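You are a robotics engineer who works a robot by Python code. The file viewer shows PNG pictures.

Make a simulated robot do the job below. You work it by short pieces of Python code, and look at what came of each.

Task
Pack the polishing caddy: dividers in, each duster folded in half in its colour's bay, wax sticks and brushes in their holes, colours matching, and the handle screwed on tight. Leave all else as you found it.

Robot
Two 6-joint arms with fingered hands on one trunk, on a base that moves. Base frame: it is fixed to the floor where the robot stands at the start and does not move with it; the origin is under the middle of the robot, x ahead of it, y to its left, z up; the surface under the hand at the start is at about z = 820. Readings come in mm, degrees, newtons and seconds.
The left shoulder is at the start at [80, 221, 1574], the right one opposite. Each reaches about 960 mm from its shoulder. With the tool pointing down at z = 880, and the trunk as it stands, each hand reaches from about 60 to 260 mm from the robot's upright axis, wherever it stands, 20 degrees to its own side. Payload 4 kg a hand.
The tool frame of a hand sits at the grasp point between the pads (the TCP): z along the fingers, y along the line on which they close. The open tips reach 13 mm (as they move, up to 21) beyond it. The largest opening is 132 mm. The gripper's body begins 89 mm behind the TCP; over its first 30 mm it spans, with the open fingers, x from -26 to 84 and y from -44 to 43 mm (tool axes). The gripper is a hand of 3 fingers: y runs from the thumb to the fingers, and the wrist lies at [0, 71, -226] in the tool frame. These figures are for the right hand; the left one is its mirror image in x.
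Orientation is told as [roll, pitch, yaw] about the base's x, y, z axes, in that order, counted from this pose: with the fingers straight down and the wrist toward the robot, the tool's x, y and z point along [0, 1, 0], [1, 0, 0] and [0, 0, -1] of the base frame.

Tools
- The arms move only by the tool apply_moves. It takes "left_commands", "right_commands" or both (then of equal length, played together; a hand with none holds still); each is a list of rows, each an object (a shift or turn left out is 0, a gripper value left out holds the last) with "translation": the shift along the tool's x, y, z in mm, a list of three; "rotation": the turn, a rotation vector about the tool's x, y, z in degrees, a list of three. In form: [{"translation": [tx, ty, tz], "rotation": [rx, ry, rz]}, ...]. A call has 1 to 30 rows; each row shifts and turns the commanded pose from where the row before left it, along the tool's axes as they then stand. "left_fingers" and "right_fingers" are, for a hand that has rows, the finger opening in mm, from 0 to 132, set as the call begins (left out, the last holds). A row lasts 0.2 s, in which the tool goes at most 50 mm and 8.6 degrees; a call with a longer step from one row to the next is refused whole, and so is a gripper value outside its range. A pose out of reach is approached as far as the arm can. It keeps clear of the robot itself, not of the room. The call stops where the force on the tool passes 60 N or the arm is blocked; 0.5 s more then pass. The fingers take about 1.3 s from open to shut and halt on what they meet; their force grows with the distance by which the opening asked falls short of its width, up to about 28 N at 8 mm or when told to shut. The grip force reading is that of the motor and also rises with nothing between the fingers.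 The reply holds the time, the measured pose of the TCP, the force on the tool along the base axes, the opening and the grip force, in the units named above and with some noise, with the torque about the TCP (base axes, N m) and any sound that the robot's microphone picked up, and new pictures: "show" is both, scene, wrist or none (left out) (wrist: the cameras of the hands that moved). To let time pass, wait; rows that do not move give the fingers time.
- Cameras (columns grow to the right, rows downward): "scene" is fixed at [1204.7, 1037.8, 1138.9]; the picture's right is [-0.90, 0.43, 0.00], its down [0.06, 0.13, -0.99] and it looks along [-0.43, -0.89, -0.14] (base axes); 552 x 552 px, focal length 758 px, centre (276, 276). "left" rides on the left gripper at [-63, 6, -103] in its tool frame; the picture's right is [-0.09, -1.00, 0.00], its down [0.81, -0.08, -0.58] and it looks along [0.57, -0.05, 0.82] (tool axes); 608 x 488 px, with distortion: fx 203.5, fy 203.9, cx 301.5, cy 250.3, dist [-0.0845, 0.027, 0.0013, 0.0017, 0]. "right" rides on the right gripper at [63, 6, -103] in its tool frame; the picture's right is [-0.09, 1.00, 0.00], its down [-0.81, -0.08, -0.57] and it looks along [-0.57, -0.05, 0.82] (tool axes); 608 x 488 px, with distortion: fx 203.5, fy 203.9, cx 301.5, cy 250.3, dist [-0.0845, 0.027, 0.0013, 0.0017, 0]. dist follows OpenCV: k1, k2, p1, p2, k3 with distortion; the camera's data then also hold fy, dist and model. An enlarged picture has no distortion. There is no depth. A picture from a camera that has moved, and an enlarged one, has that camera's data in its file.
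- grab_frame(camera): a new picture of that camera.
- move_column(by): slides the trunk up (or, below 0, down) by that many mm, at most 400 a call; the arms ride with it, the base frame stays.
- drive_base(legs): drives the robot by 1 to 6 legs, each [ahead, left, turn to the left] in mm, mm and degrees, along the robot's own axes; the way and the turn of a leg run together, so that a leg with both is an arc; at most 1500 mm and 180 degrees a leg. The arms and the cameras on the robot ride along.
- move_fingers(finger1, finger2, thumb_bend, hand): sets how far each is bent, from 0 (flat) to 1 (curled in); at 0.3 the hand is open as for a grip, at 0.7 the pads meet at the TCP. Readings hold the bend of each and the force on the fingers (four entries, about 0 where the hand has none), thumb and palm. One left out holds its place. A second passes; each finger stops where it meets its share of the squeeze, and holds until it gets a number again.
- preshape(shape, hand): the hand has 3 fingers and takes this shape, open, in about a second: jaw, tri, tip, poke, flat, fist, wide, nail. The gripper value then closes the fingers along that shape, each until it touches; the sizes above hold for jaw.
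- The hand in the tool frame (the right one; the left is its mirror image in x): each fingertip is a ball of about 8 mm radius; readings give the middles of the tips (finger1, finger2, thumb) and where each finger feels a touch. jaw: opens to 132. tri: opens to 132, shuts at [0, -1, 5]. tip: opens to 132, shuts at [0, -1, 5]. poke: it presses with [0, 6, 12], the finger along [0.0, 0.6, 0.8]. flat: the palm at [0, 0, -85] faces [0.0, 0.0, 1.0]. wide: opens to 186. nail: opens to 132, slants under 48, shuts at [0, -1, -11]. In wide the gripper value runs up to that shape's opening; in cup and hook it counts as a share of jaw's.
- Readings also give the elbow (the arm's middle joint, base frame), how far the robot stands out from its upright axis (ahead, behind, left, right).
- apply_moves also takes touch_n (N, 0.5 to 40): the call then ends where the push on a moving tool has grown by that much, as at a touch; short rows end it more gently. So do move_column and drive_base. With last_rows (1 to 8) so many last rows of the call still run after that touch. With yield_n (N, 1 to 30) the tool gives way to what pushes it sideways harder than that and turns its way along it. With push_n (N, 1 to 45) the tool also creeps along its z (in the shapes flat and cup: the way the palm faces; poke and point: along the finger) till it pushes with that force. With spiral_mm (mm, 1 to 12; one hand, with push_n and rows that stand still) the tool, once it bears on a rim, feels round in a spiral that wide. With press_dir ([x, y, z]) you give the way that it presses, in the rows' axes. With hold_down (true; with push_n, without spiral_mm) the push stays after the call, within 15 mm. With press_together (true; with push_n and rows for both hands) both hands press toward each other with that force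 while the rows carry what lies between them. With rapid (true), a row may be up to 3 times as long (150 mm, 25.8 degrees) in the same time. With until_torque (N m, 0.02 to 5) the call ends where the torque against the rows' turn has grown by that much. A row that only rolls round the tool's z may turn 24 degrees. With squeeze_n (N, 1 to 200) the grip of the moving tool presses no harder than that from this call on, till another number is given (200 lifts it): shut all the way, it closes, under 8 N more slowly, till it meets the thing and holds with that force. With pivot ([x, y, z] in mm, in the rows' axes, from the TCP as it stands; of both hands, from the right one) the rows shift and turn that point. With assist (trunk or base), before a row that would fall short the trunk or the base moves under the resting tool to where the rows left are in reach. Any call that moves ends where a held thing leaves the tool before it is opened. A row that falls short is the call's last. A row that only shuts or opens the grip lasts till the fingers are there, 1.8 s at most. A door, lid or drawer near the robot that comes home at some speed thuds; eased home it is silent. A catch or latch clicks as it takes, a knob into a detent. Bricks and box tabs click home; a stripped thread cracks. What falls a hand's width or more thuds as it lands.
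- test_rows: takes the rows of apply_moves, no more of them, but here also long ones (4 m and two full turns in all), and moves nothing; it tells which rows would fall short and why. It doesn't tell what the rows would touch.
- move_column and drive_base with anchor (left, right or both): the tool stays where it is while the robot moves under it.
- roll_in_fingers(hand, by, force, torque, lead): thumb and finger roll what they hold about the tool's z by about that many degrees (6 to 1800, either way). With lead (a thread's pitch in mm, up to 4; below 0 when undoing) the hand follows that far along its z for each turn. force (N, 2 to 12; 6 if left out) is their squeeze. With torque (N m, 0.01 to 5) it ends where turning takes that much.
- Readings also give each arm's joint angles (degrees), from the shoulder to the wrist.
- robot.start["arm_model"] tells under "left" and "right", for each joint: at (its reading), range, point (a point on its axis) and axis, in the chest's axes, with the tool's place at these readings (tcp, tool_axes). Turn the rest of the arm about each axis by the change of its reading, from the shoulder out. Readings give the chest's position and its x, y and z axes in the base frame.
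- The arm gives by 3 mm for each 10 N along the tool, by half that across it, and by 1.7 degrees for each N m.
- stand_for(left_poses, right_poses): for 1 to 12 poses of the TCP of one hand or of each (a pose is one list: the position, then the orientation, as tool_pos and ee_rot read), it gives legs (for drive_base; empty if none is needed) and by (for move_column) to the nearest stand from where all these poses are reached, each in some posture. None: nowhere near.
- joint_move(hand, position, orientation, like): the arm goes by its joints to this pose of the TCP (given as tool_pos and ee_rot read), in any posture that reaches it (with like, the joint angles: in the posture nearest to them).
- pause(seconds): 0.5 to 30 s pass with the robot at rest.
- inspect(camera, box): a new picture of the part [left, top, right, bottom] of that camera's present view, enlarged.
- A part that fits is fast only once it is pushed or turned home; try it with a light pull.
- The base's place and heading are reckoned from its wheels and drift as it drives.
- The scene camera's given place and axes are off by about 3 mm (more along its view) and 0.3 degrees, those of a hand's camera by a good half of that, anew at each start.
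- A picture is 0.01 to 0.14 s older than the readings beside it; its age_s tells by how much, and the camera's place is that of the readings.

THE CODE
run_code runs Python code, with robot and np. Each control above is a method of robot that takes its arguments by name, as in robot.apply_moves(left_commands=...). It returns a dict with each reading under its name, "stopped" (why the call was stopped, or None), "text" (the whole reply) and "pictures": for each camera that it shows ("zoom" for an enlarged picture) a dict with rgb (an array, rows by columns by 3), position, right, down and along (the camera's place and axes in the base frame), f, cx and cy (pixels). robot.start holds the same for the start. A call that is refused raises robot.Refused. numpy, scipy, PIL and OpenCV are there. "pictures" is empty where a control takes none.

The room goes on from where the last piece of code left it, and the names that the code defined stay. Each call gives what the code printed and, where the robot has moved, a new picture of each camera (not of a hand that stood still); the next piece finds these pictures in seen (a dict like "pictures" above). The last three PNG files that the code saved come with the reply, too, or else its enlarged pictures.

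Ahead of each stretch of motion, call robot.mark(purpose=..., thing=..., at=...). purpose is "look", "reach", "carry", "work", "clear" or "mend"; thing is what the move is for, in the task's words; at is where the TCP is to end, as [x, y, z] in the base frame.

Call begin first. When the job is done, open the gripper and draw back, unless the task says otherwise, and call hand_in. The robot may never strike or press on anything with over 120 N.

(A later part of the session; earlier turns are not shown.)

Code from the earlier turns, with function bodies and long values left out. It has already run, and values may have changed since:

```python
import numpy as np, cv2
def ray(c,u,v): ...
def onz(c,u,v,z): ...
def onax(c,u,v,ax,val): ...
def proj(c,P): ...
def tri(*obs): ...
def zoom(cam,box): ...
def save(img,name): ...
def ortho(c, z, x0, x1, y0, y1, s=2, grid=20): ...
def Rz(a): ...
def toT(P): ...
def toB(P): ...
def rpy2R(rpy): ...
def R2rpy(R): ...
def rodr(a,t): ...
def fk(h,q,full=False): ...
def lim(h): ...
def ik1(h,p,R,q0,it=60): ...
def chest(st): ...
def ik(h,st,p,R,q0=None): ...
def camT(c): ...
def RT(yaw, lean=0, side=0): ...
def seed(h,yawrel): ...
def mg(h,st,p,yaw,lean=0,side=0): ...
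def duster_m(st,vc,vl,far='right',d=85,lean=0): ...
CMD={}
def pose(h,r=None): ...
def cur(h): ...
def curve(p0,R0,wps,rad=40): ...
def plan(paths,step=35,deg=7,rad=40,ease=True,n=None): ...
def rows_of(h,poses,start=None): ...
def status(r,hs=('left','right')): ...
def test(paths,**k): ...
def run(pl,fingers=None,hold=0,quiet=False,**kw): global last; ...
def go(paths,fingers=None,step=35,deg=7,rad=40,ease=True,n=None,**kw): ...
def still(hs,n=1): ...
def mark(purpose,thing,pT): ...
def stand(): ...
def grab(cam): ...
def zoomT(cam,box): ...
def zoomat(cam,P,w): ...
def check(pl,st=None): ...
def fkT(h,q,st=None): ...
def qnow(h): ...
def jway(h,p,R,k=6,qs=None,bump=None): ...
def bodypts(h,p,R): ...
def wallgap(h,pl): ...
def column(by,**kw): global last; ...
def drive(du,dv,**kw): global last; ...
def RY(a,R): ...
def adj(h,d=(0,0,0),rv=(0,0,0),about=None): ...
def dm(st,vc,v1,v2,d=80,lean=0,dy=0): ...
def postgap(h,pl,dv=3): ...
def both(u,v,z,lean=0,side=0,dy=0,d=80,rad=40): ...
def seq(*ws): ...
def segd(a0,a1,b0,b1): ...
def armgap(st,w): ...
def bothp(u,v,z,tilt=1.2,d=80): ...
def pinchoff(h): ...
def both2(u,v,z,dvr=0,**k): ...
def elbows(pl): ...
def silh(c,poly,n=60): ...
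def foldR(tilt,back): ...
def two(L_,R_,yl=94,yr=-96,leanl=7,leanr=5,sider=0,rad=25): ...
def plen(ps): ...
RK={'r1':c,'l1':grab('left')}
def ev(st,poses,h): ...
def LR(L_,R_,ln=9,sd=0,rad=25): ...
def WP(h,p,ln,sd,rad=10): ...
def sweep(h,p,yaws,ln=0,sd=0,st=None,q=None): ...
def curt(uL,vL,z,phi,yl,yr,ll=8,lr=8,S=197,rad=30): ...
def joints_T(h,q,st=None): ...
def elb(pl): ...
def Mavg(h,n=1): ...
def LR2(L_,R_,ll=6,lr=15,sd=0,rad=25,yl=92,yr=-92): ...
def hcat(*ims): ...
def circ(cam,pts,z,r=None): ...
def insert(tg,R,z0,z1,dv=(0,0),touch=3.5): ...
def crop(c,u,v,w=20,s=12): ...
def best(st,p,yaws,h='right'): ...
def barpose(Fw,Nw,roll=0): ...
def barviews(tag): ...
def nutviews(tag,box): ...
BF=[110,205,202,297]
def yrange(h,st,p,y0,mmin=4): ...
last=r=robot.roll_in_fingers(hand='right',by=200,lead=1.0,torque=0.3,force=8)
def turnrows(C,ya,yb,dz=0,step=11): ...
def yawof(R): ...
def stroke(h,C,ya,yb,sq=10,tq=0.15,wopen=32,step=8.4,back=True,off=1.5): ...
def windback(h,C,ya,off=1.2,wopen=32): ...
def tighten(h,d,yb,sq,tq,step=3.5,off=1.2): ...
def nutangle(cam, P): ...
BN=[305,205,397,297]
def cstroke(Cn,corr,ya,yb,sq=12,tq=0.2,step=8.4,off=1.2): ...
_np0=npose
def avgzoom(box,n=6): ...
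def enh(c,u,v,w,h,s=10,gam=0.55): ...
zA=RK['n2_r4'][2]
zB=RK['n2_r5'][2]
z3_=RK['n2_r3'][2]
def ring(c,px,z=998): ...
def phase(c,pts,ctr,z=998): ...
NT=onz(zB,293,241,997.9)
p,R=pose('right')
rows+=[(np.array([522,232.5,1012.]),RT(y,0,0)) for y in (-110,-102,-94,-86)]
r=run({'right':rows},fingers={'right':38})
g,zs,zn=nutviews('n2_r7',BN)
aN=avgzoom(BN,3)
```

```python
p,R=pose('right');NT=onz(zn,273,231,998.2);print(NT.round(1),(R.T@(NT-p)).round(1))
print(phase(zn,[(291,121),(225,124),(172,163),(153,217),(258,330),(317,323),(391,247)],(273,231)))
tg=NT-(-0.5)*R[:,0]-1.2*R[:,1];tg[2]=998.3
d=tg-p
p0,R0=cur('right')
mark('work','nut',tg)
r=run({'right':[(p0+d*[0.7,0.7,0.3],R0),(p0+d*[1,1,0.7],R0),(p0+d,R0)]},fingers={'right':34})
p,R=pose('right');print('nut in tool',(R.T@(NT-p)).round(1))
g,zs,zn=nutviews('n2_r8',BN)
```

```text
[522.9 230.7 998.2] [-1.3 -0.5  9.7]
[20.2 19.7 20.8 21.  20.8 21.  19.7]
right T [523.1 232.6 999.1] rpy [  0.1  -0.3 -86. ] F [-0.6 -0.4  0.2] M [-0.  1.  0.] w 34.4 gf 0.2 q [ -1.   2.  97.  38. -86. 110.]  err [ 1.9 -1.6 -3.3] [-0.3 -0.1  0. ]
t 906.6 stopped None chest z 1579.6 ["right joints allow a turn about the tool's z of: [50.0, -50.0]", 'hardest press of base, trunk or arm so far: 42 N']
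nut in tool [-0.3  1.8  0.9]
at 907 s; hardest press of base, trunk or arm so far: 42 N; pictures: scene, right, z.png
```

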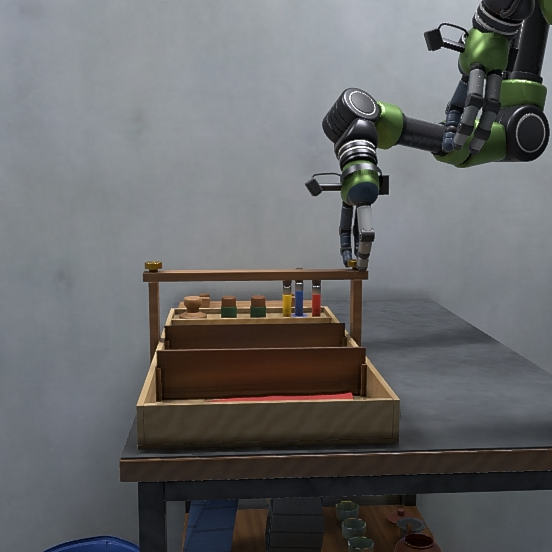

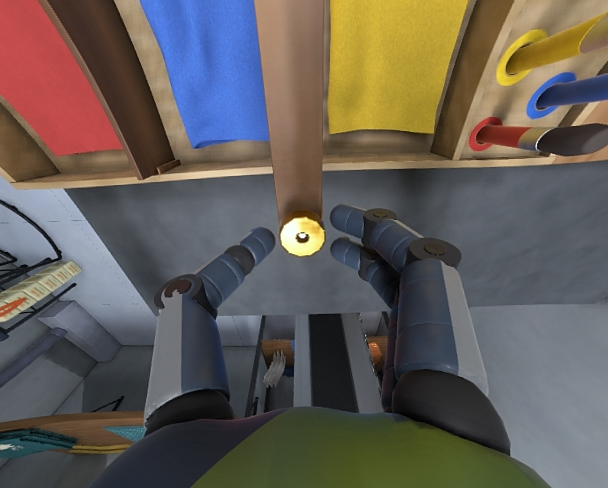

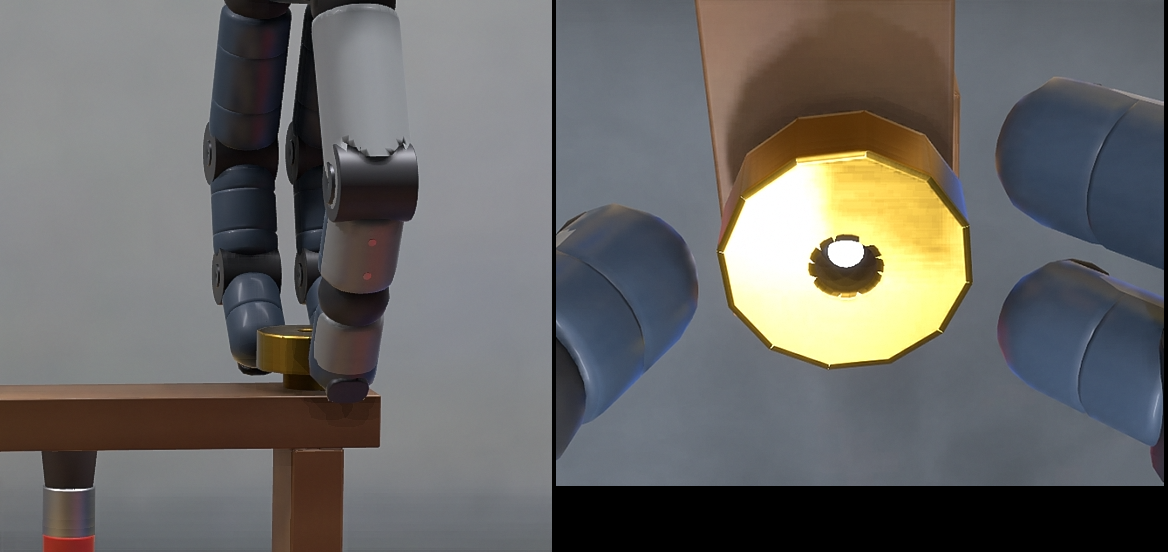

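```python
p0,R0=cur('right')
r=run({'right':[(p0+[0.6,0,-0.5],R0)]*4},fingers={'right':0},squeeze_n=28)
print(r['right_moment'],last['right_finger forces'],last['right_fingertips'])
p0,R0=cur('right');Cc=p0+R0@np.array([-0.3,1.5,0])
rows=[adj('right',(0,0,0),(0,0,-1.5*i),about=Cc) for i in range(1,15)]
r=run({'right':rows},until_torque=0.45)
print(r['right_moment'],last['right_finger forces'],last['right_fingertips'])
g,zs,zn=nutviews('n2_r9',BN)
```

```text
right T [523.4 231.5 998.4] rpy [ -0.1  -0.3 -86. ] F [-2.9  3.2  0.4] M [-6.  5.  1.] w 20.1 gf 28.7 q [ -1.   2.  97.  37. -86. 110.]  err [ 1.6 -2.6 -3.5] [-0.3  0.1 -0. ]
t 908.2 stopped None chest z 1579.0 ["right joints allow a turn about the tool's z of: [50.0, -50.0]", 'hardest press of base, trunk or arm so far: 42 N']
[-0.04, 0.07, 0.01] [14.7, 10.7, 0.0, 0.0, 24.2, 0.0] [[12.2, 16.9, 5.2], [-11.4, 10.6, 4.8], [-0.7, -18.7, 3.1]]
right T [521.9 233.7 997.6] rpy [   0.1   -0.2 -106.8] F [-2.3  4.1  0.7] M [-4.  0.  2.] w 19.8 gf 28.4 q [ -2.  -1. 101.  30. -73. 129.]  err [-0.4 -0.2 -4.3] [-0.2 -0.   0.2]
t 911.4 stopped None chest z 1579.7 ["right joints allow a turn about the tool's z of: [30.0, -70.0]", 'hardest press of base, trunk or arm so far: 42 N']
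[-0.04, 0.02, 0.02] [15.3, 11.7, 0.0, 0.0, 25.8, 0.0] [[12.2, 16.7, 3.5], [-12.1, 10.0, 4.3], [-0.7, -18.7, 3.1]]
at 911 s; hardest press of base, trunk or arm so far: 42 N; pictures: scene, right, z.png
```

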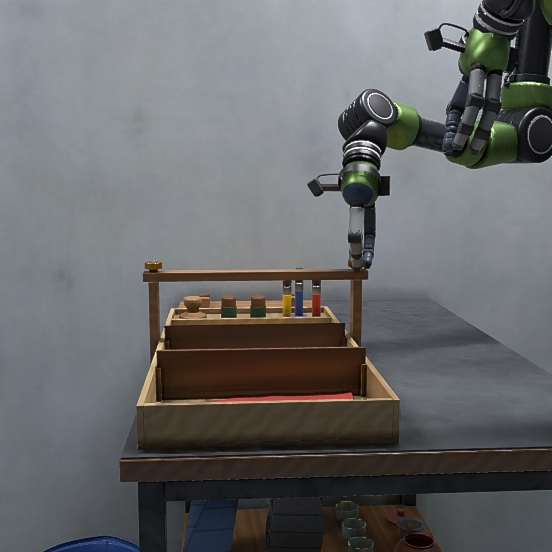

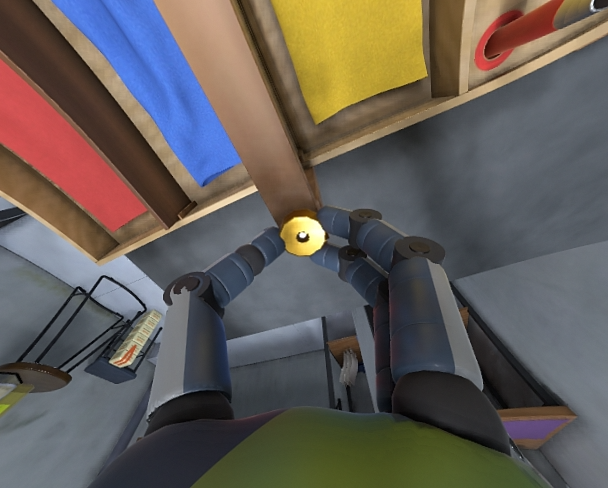

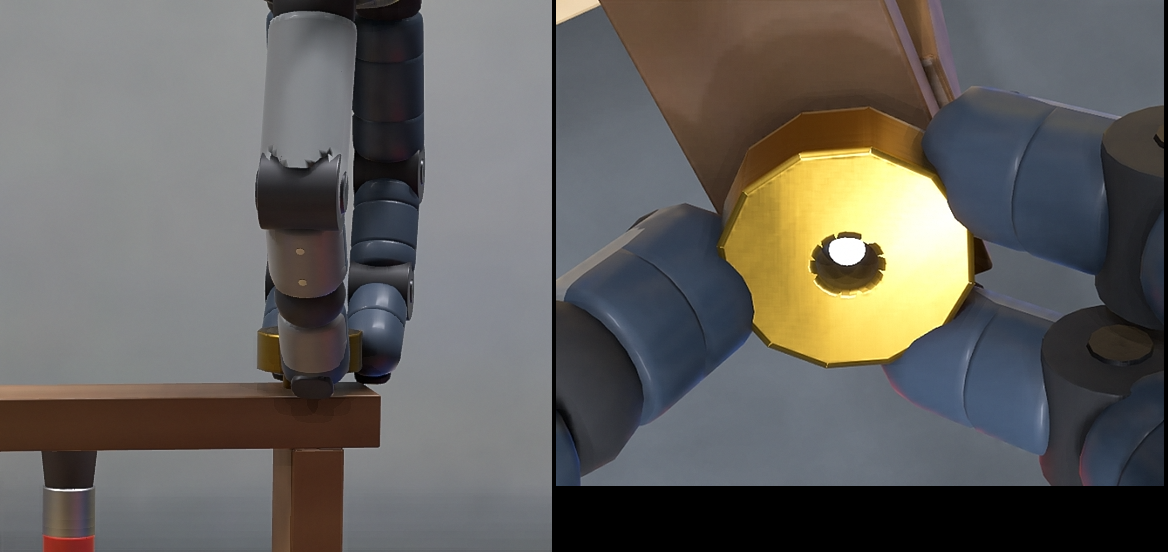

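```python
p0,R0=cur('right');Cc=p0+R0@np.array([1.0,1.5,0])
rows=[adj('right',(0,0,0),(0,0,-2.25*i),about=Cc) for i in range(1,13)]
r=run({'right':rows},until_torque=0.35)
print(r['right_moment'],last['right_finger forces'],last['right_fingertips'])
print([l for l in r['text'].split('\n') if not l.startswith(('left_','right_'))]);print(list(r.keys()))
g,zs,zn=nutviews('n2_r10',BN)
aN=avgzoom(BN,3);save(enh(aN,309,389,60,70,7),'n.png')
```

```text
right T [523.6 234.5 998.6] rpy [  -0.3   -0.2 -133.8] F [-4.   8.3  0.3] M [0. 0. 6.] w 19.3 gf 27.8 q [ -7.  -3. 103.  13. -62. 160.]  err [ 0.5  0.5 -3.3] [0.1 0.4 0.2]
t 914.1 stopped None chest z 1578.8 ["right joints allow a turn about the tool's z of: [0.0, -90.0]", 'hardest press of base, trunk or arm so far: 42 N']
[0.0, 0.0, 0.06] [15.7, 13.7, 0.0, 0.1, 26.4, 0.0] [[12.2, 16.7, 3.5], [-12.1, 10.0, 4.3], [-0.6, -19.1, 3.2]]
['time_s: 914.1', "right joints allow a turn about the tool's z of: [0.0, -90.0]", 'trunk travel left (down, up): [-831.0, 9.0]', 'robot x, y, heading: [65.1, 169.8, 0.1]', 'stands out: [566.0, 290.0, 309.0, 298.0]', 'chest position: [72.3, 172.4, 1578.8]', 'chest axes: [[1.0, 0.0049, -0.0022], [-0.0049, 1.0, -0.0014], [0.0022, 0.0014, 1.0]]', 'hardest press of base, trunk or arm so far: 42 N']
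['stopped', 'text', 'time_s', 'left_tool_pos', 'left_ee_rot', 'left_ft_force', 'left_moment', 'left_grip_width', 'left_grip_force', 'left_shape', 'left_bend', 'left_finger forces', 'left_fingertips', 'left_joint angles', 'left_elbow', 'right_tool_pos', 'right_ee_rot', 'right_ft_force', 'right_moment', 'right_grip_width', 'right_grip_force', 'right_shape', 'right_bend', 'right_finger forces', 'right_fingertips', 'right_touch', 'right_joint angles', 'right_elbow', "right joints allow a turn about the tool's z of", 'trunk travel left (down, up)', 'robot x, y, heading', 'stands out', 'chest position', 'chest axes', 'hardest press of base, trunk or arm so far', 'pictures']
at 914 s; hardest press of base, trunk or arm so far: 42 N; pictures: scene, right, z.png, n.png
```

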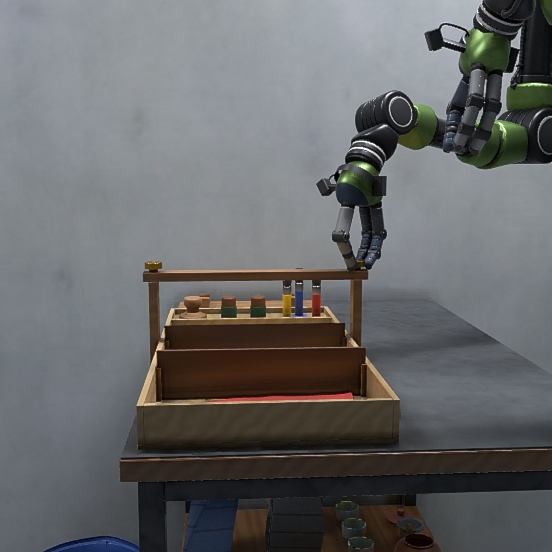

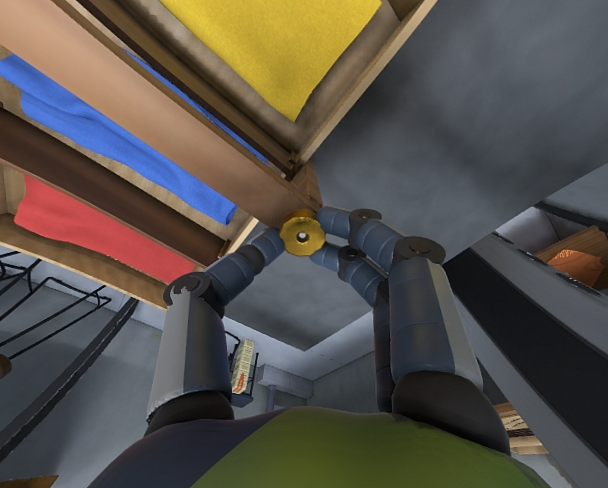

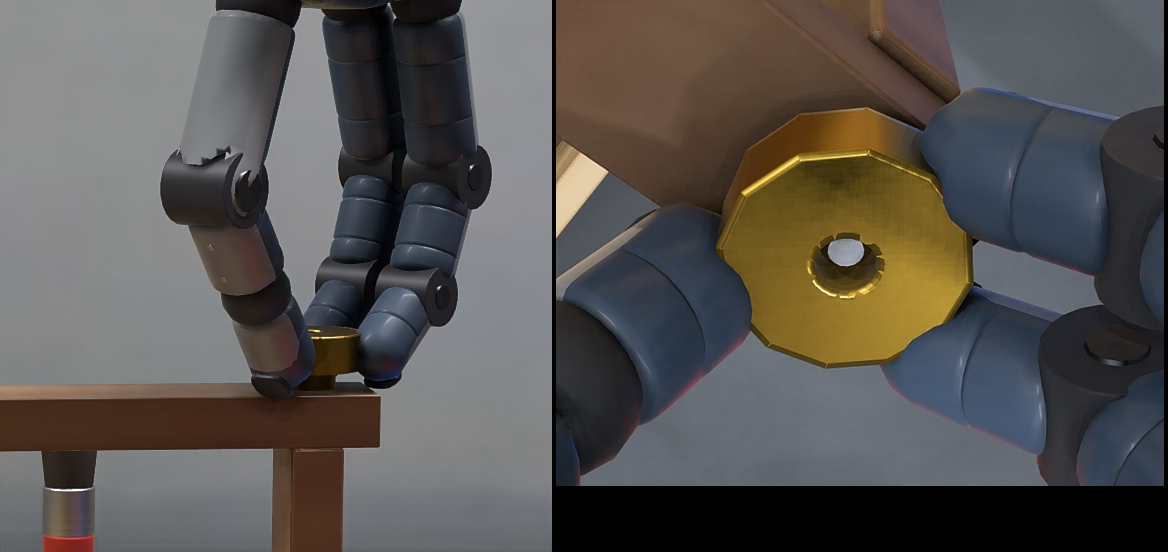

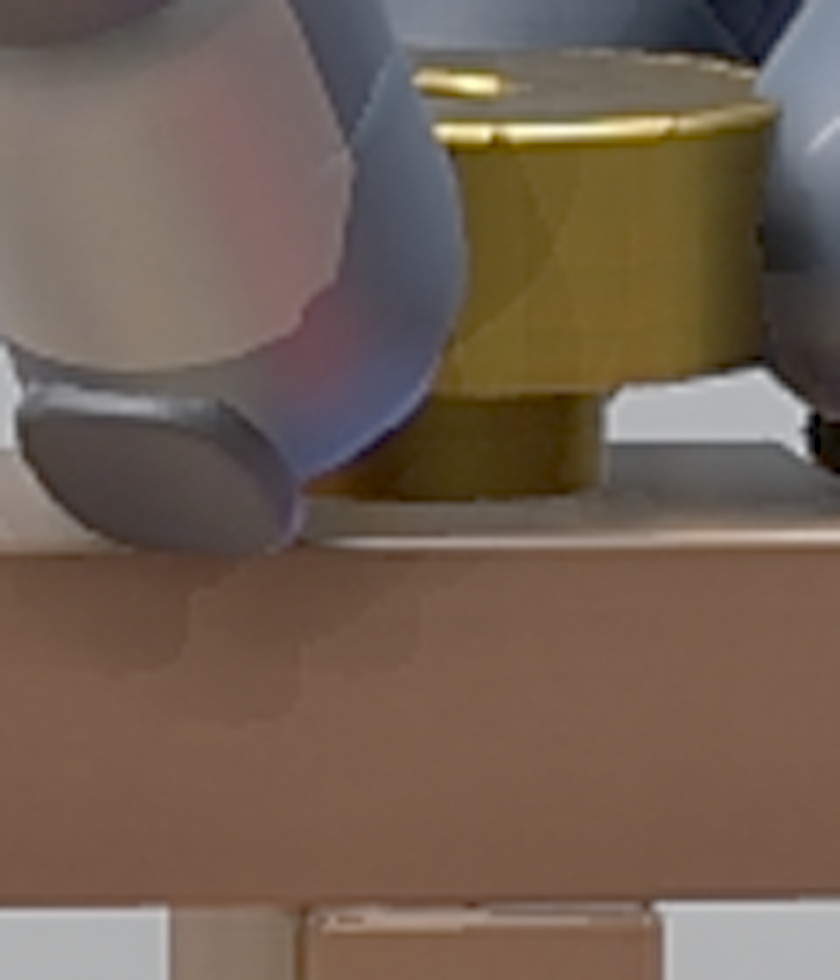

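```python
def npose(C,y,off=1.2):
    p,R=_np0(C,y,off);f=(-50-y)/84
    return p+np.array([-0.7,-0.5,0])+f*np.array([-1.0,3.8,0]),R
Cn=np.array([523.9,230.6,1000.0]);CMD.pop('right',None);corr=np.array([0,0,-0.5])
mark('work','nut',(523.5,231,1000))
for i in range(3):
    r,corr=cstroke(Cn,corr,-52,-134,sq=20,tq=0.25,step=5)
    g,zs,zn=nutviews('n2_s%d'%i,BN)
    if r['stopped'] or abs(r['right_moment'][2])>0.15:break
print(r['right_moment'],last['right_fingertips'],pose('right')[0])
aN=avgzoom(BN,3);save(enh(aN,309,389,60,70,7),'n.png')
```

```text
t 918.2/922.9 err [ 0.1 -5.1  0.5] [-1.5 -1.9 -2.2] yaw -52.1..-134.0 F [-6.6  3.8 -0.1] Mz 0.1 w 19.3 [9.3, 10.3, 0.1, 0.0, 15.8, 0.0] None
t 927.0/931.5 err [ 0.3 -3.  -0.9] [-1.3 -0.5 -1.3] yaw -52.3..-133.8 F [-5.   5.9  0.2] Mz 0.16 w 19.3 [10.8, 7.9, 0.0, 0.1, 18.5, 0.1] None
[0.0, 0.04, 0.16] [[12.3, 15.9, 5.1], [-12.0, 9.0, 3.8], [-0.4, -21.2, 3.8]] [521.8 234.2 998.7]
at 931 s; hardest press of base, trunk or arm so far: 42 N; pictures: scene, z.png, n.png
```

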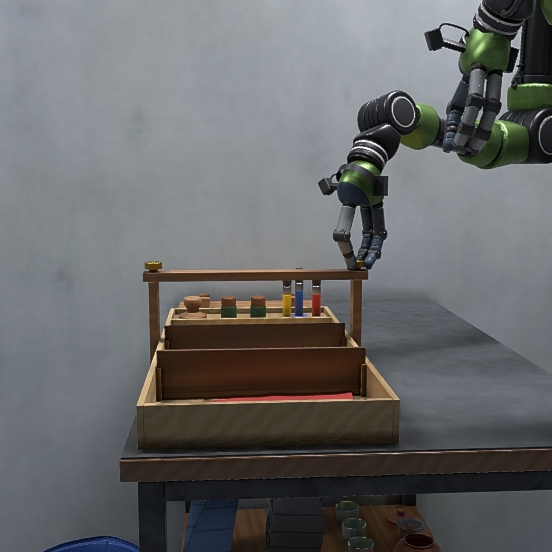

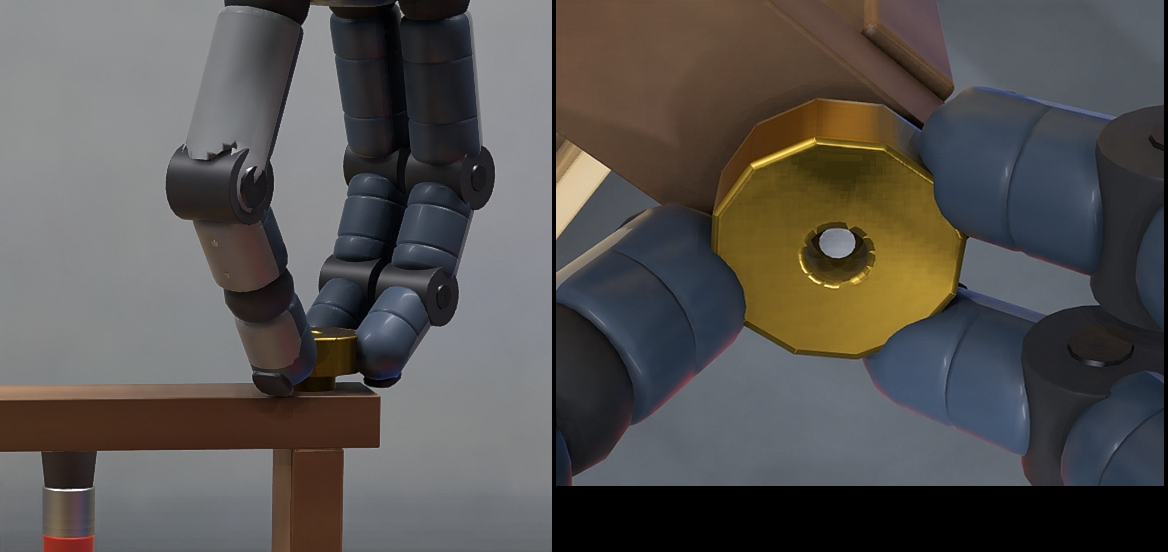

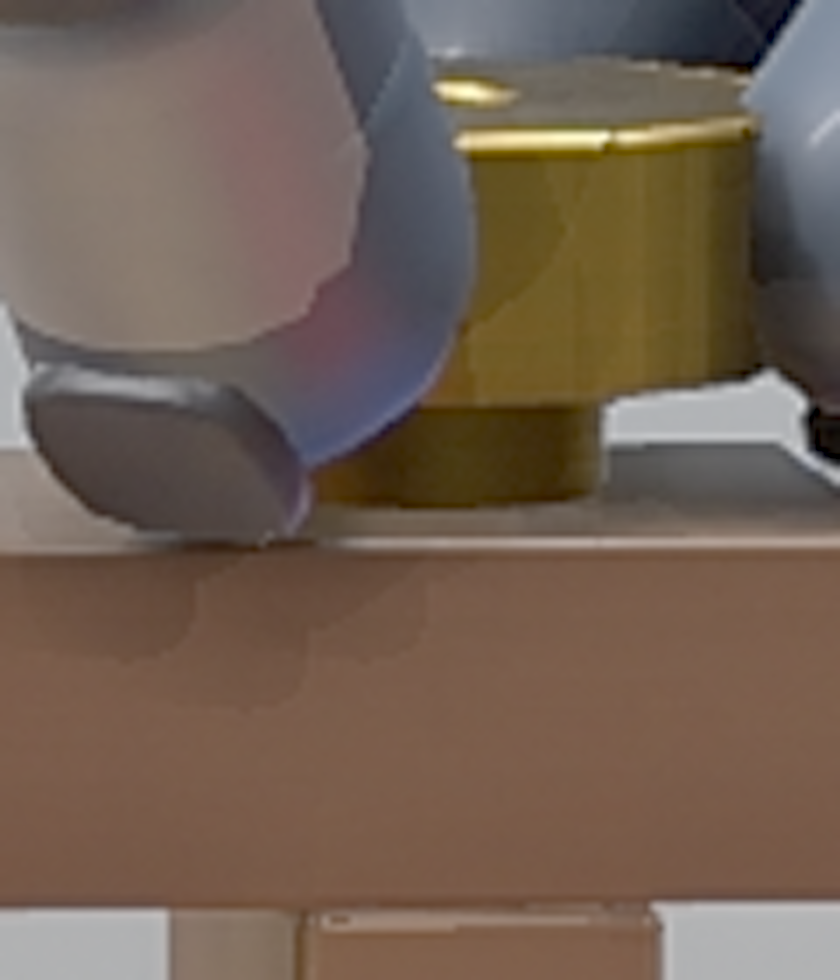

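```python
npose=_np0
p,R=cur('right');pm,Rm=pose('right')
y=yawof(R);ya=-62;tgt=np.array([523.3,231.6,1000.2])+corr*[1,1,1]+[0,1.5,0]
n=9;ys=[y+0.4,y+3]+list(y+3+(ya-y-3)*np.arange(1,n+1)/n)
rows=[(p+(tgt-p)*min(1,(i+0.3)/6),RT(yy,0,0)) for i,yy in enumerate(ys)]
r=run({'right':rows},fingers={'right':34})
g,zs,zn=nutviews('n2_t0',BN)
aN=avgzoom(BN,3);save(enh(aN,309,389,60,70,7),'n.png')
```

```text
right T [ 525.3  230.9 1000.5] rpy [  0.3  -0.1 -62.2] F [-0.6  0.1 -0.5] M [ 0. -1. -2.] w 33.4 gf 0.1 q [   0.    7.   92.   40. -100.   91.]  err [ 1.6 -4.1  0.1] [ 0.1 -0.3 -0.2]
t 935.1 stopped None chest z 1579.6 ["right joints allow a turn about the tool's z of: [80.0, -20.0]", 'hardest press of base, trunk or arm so far: 42 N']
at 935 s; hardest press of base, trunk or arm so far: 42 N; pictures: scene, right, z.png, n.png
```

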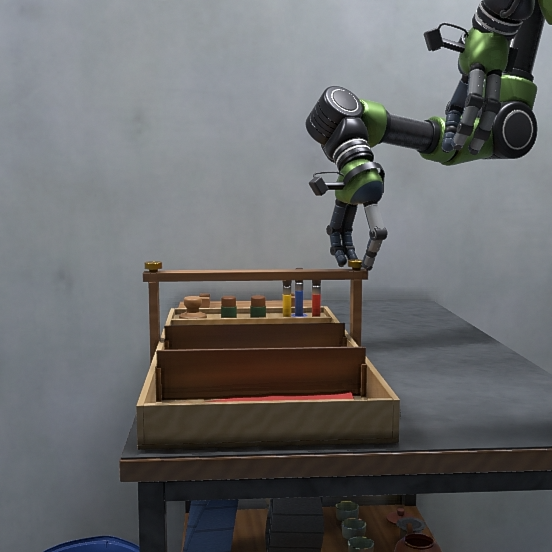

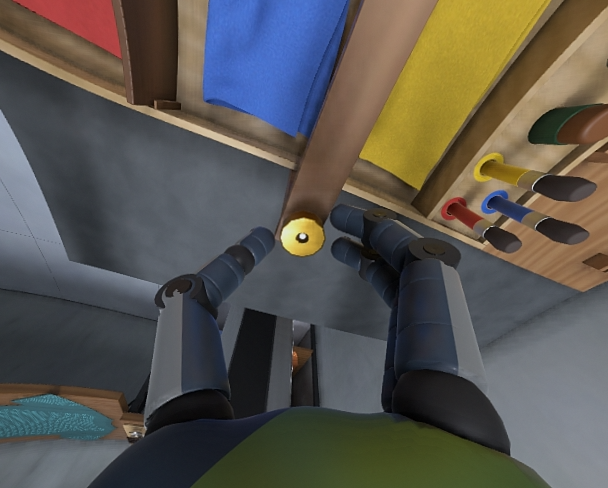

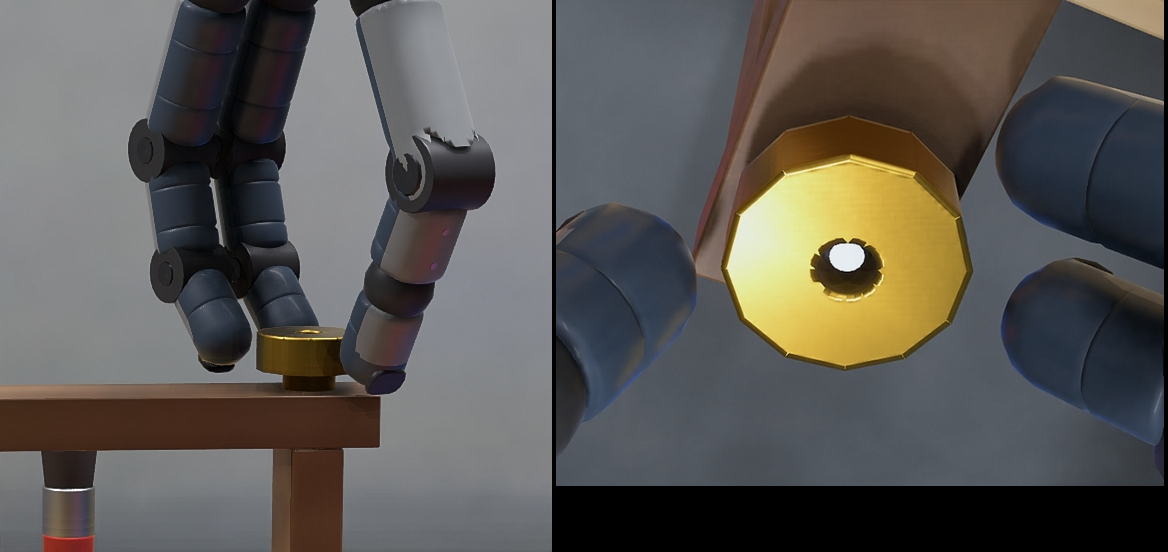

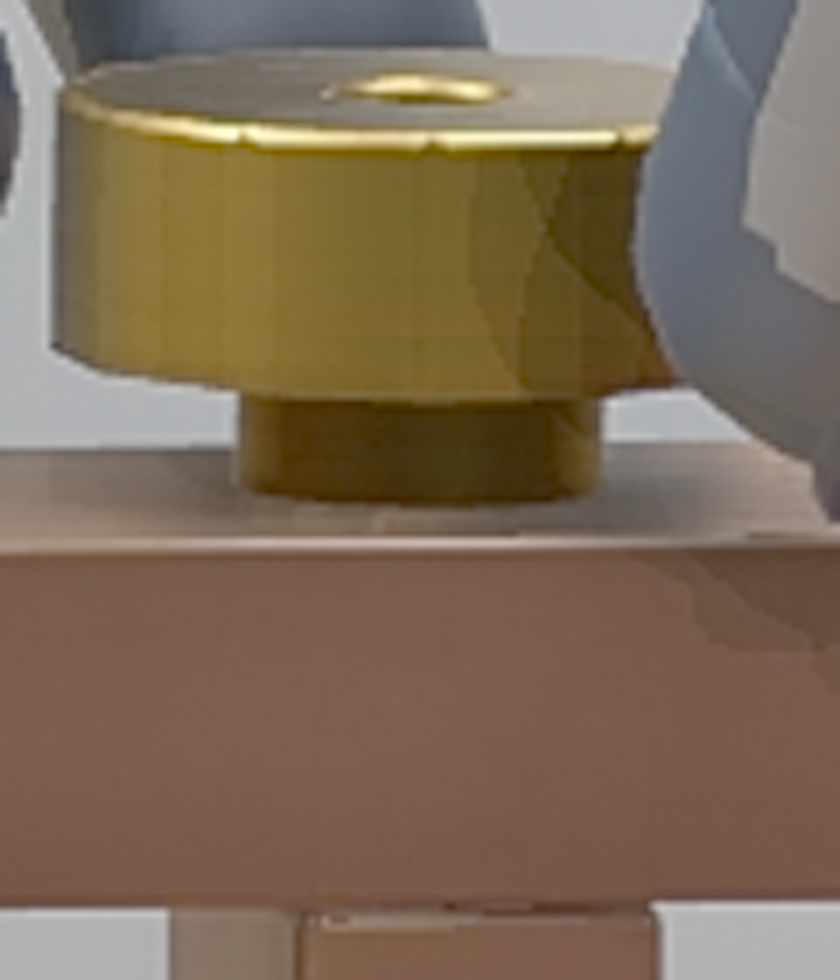

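```python
p0,R0=cur('right')
r=run({'right':[(p0+[-0.3,0,-0.8],R0)]*4},fingers={'right':0},squeeze_n=28)
print(r['right_moment'],last['right_finger forces'],last['right_fingertips'])
g,zs1,zn1=nutviews('n2_t1',BN)
p0,R0=cur('right');Cc=p0+R0@np.array([0.3,1.3,0])
rows=[adj('right',(0,0,0),(0,0,-2*i),about=Cc) for i in range(1,23)]
r=run({'right':rows},until_torque=0.42)
print(r['right_moment'],last['right_finger forces'],last['right_fingertips'])
g,zs,zn=nutviews('n2_t2',BN);save(hcat(zn1['rgb'],zn['rgb']),'a.png')
aN=avgzoom(BN,3);save(enh(aN,309,389,60,70,7),'n.png')
```

```text
right T [524.6 231.6 999.4] rpy [  0.3  -0.2 -62.2] F [-0.2  1.9 -0.1] M [ 0. -6.  1.] w 18.6 gf 28.1 q [   0.    7.   92.   40. -100.   91.]  err [ 1.3 -3.3 -0.2] [-0.  -0.4 -0.2]
t 937.8 stopped None chest z 1579.6 ["right joints allow a turn about the tool's z of: [80.0, -20.0]", 'hardest press of base, trunk or arm so far: 42 N']
[-0.02, -0.06, 0.01] [13.0, 11.7, 0.1, 0.0, 24.7, 0.0] [[12.1, 15.7, 5.7], [-12.3, 12.5, 4.7], [0.0, -17.8, 3.0]]
right T [522.  231.3 998.8] rpy [   0.7   -0.1 -105.4] F [-3.7  5.  -0.2] M [-3. -3. 32.] w 19.0 gf 28.3 q [ -2.  -1. 101.  30. -74. 128.]  err [-2.4 -4.  -0.8] [-0.3 -0.6  0.6]
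t 944.3 stopped None chest z 1578.3 ["right joints allow a turn about the tool's z of: [30.0, -70.0]", 'hardest press of base, trunk or arm so far: 42 N']
[-0.04, -0.02, 0.32] [15.6, 10.1, 0.1, 0.0, 30.8, 0.0] [[12.1, 15.7, 5.7], [-11.6, 11.7, 4.5], [-0.1, -18.1, 3.2]]
at 944 s; hardest press of base, trunk or arm so far: 42 N; pictures: scene, right, z.png, a.png, n.png
```

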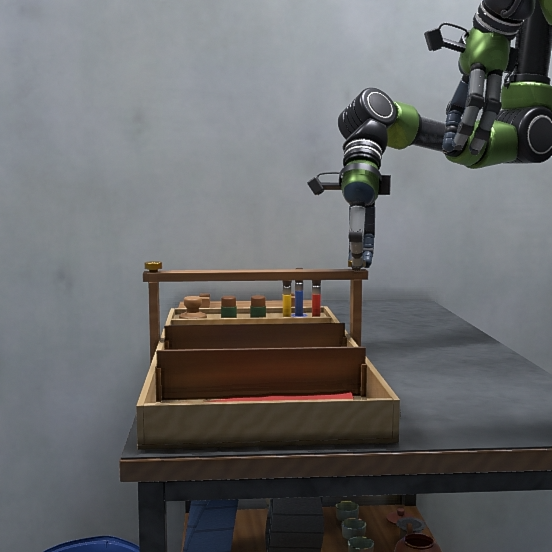

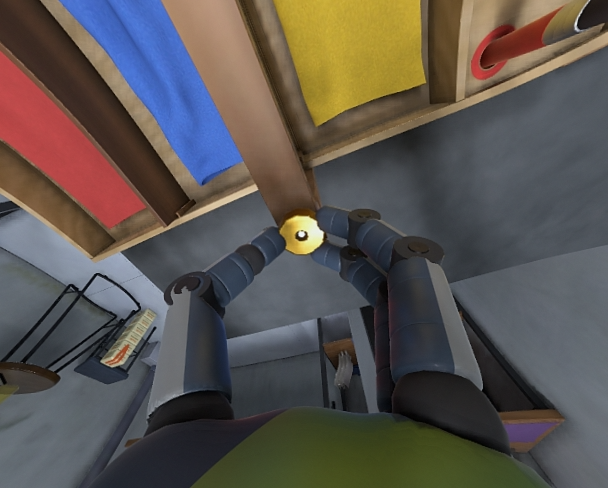

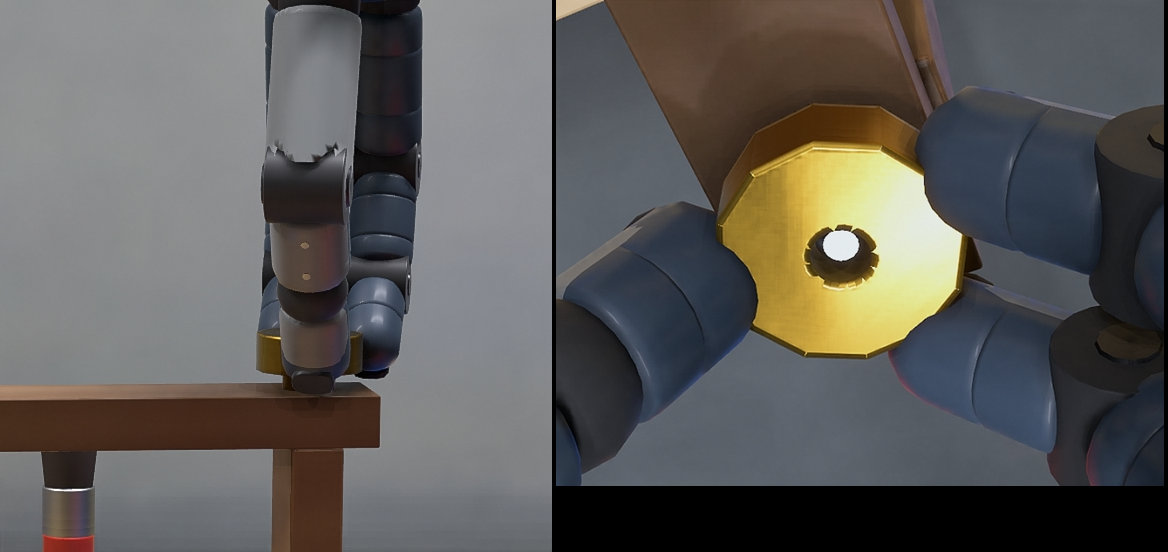

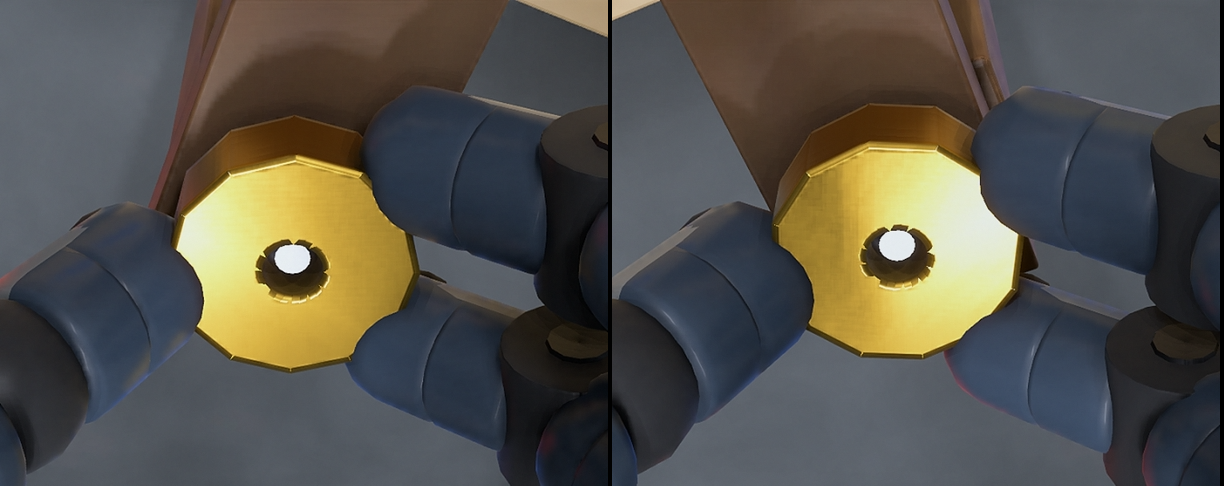

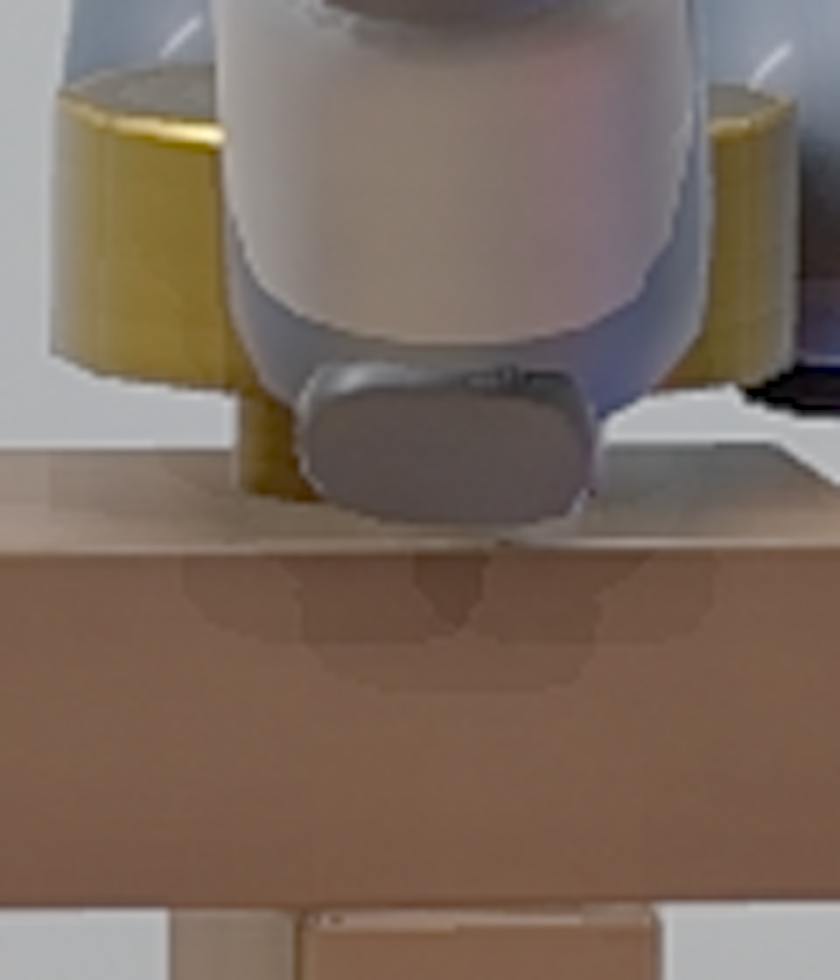

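```python
zn1=zn
p0,R0=cur('right');Cc=p0+R0@np.array([1.0,1.3,0])
rows=[adj('right',(-0.06*i,0.06*i,0),(0,0,-2*i),about=Cc) for i in range(1,12)]
r=run({'right':rows},until_torque=0.18)
print(r['right_moment'],last['right_finger forces'],last['right_fingertips'])
g,zs,zn=nutviews('n2_t3',BN)
save(hcat(nutangle(RK['n2_t1'][2],(523,231.5,997.6)),nutangle(zn1,(523,231.5,997.6)),nutangle(zn,(523,231.5,997.6))),'a.png')
aN=avgzoom(BN,3);save(enh(aN,309,389,60,70,7),'n.png')
```

```text
right T [520.1 235.  999.3] rpy [   0.4   -0.2 -121.6] F [-4.2  3.5  0.4] M [-4.  1. 31.] w 17.9 gf 27.8 q [ -5.  -3. 103.  21. -66. 146.] 
t 947.7 stopped stopped in row 10 (right hand): the torque grew by the amount asked; the commanded pose is now the measured one chest z 1579.1 ["right joints allow a turn about the tool's z of: [20.0, -80.0]", 'hardest press of base, trunk or arm so far: 42 N', 'stopped in row 10 (right hand): the torque grew by the amount asked; the commanded pose is now the measured one']
[-0.03, 0.02, 0.31] [22.5, 6.6, 0.0, 0.0, 29.2, 0.0] [[11.2, 16.9, 4.7], [-12.4, 7.5, 2.7], [-0.8, -18.3, 2.4]]
at 948 s; hardest press of base, trunk or arm so far: 42 N; pictures: scene, right, z.png, a.png, n.png
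```

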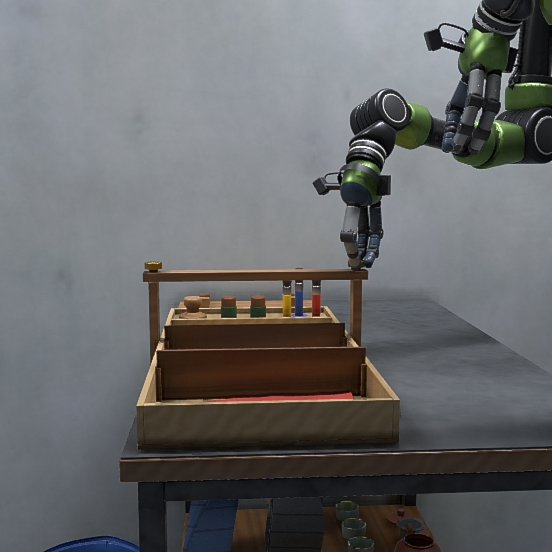

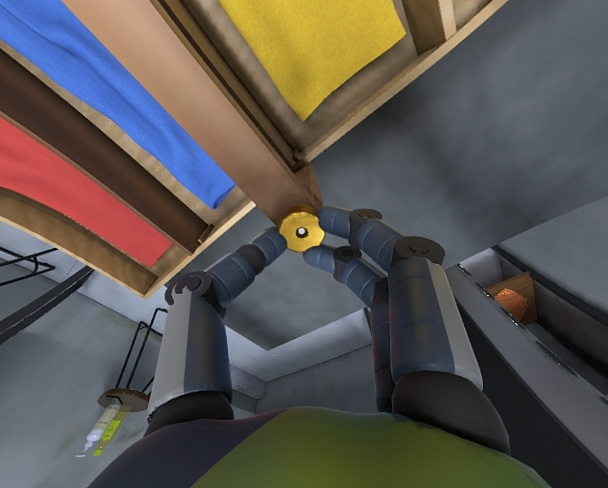

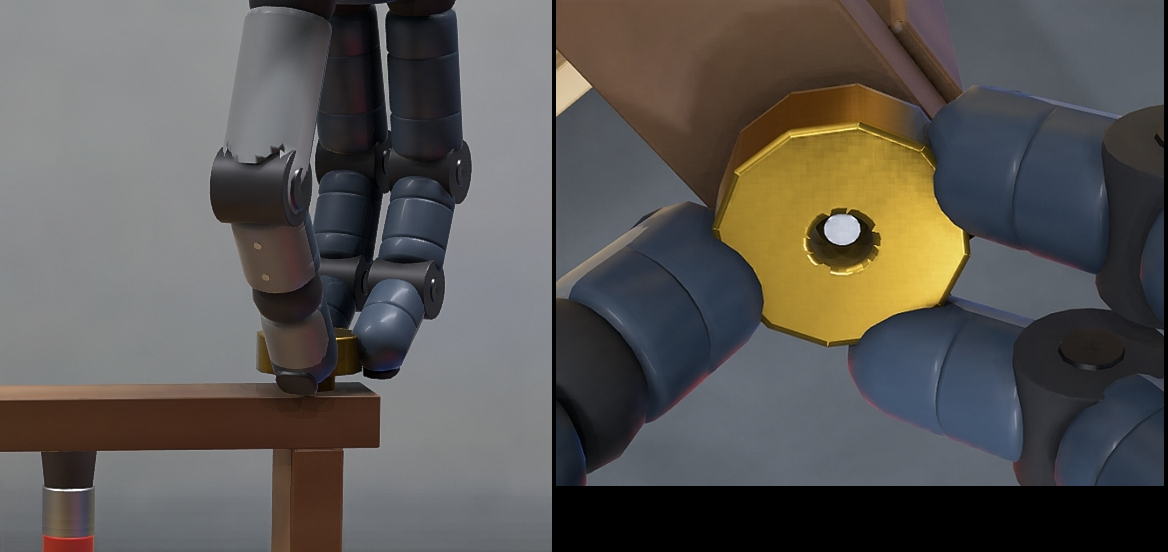

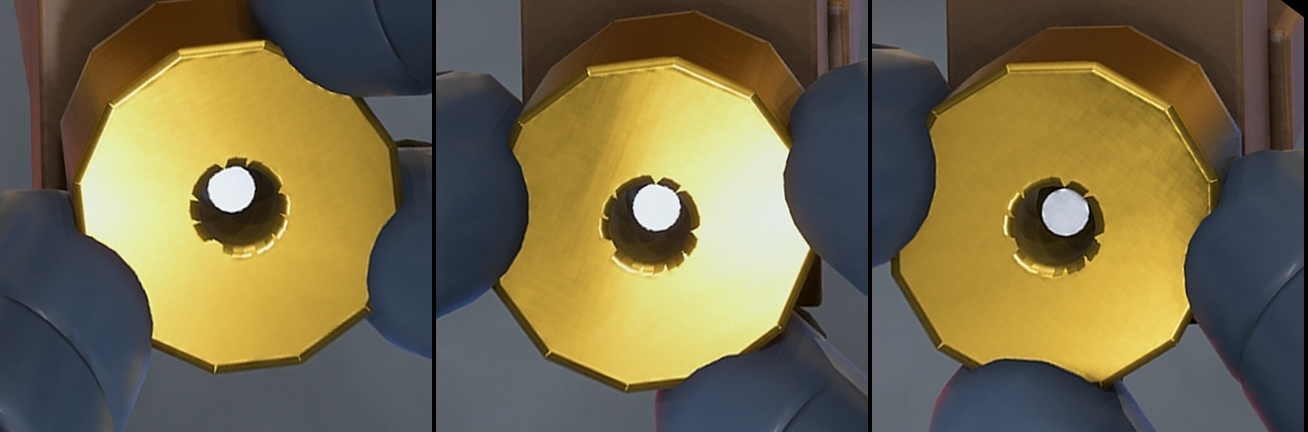

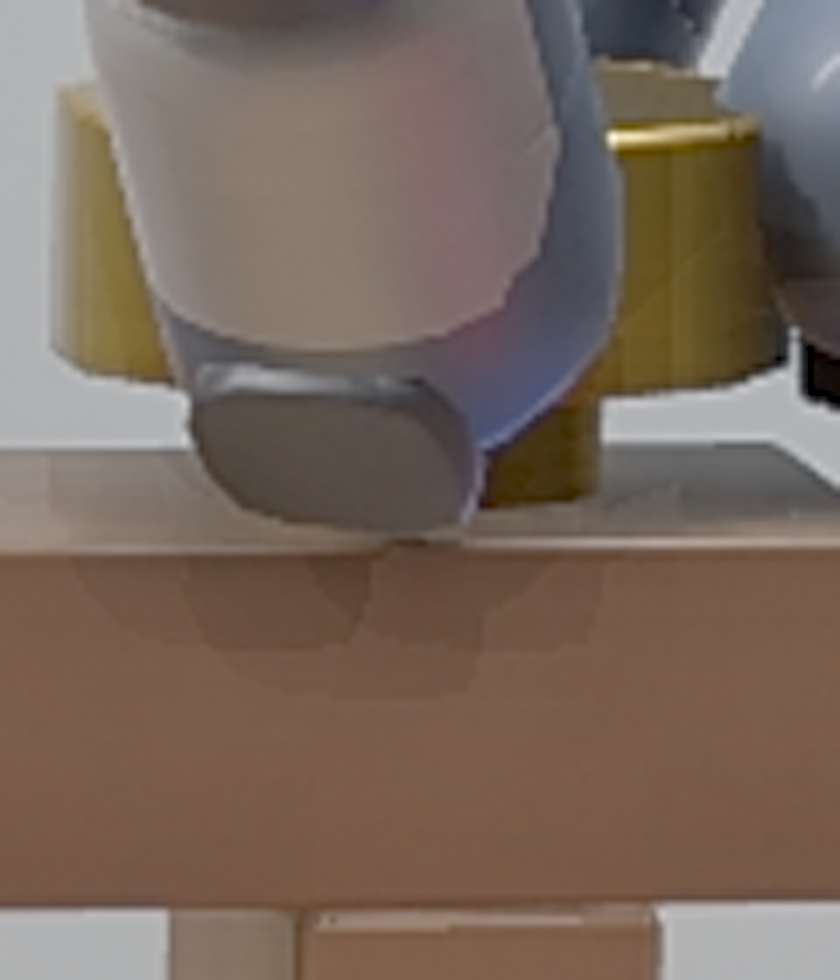

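```python
p0,R0=pose('right');CMD.pop('right',None)
mark('clear','nut',(470,130,1075))
r=run({'right':[(p0+[0.5,-0.5,0.2],R0),(p0+[0.8,-0.8,0.5],R0),(p0+[1,-1,1.0],R0)]},fingers={'right':50})
print(last['right_fingertips'],last['right_finger forces'])
if min(t[1] for t in last['right_fingertips'][:2])>22:
    p1,R1=cur('right')
    W={'right':[(p1+[0,0,45],R1,25),((480,130,1075),RT(-112,0,0))]}
    pl=plan(W,step=28);check(pl,(4.8,181.5,21.8,stand()[3]))
    r=run(pl)
aF=avgzoom(BF,4);aN=avgzoom(BN,4)
save(hcat(enh(aF,259,400,60,70,5),enh(aN,309,389,60,70,5)),'n.png')
```

```text
right T [ 522.7  230.6 1000.3] rpy [   0.5    0.  -122.3] F [-0.9  0.5  0.1] M [ 3.  1. -2.] w 50.4 gf 0.0 q [ -5.  -3. 103.  21. -66. 146.]  err [ 1.6 -3.3  0. ] [ 0.1 -0.2 -0.7]
t 950.8 stopped None chest z 1579.0 ["right joints allow a turn about the tool's z of: [20.0, -80.0]", 'hardest press of base, trunk or arm so far: 42 N']
[[12.1, 32.6, 4.7], [-11.9, 32.6, 4.8], [0.0, -33.9, 4.3]] [0.1, 0.0, 0.0, 0.0, 0.0, 0.0]
right [25, 24, 25, 29, 29, 26, 24, 24] q end [ 11. -11. 123.  33. -88. 129.]
right T [ 480.6  130.  1074.7] rpy [   0.1    0.3 -112.6] F [-0.5 -0.3  0.7] M [-1.  2. -1.] w 50.4 gf 0.0 q [ 11. -11. 123.  33. -88. 130.]  err [ 0.6  0.  -0.3] [ 0.2 -0.2 -0.6]
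t 952.9 stopped None chest z 1579.0 ["right joints allow a turn about the tool's z of: [40.0, -40.0]", 'hardest press of base, trunk or arm so far: 42 N']
at 953 s; hardest press of base, trunk or arm so far: 42 N; pictures: scene, right, n.png
```

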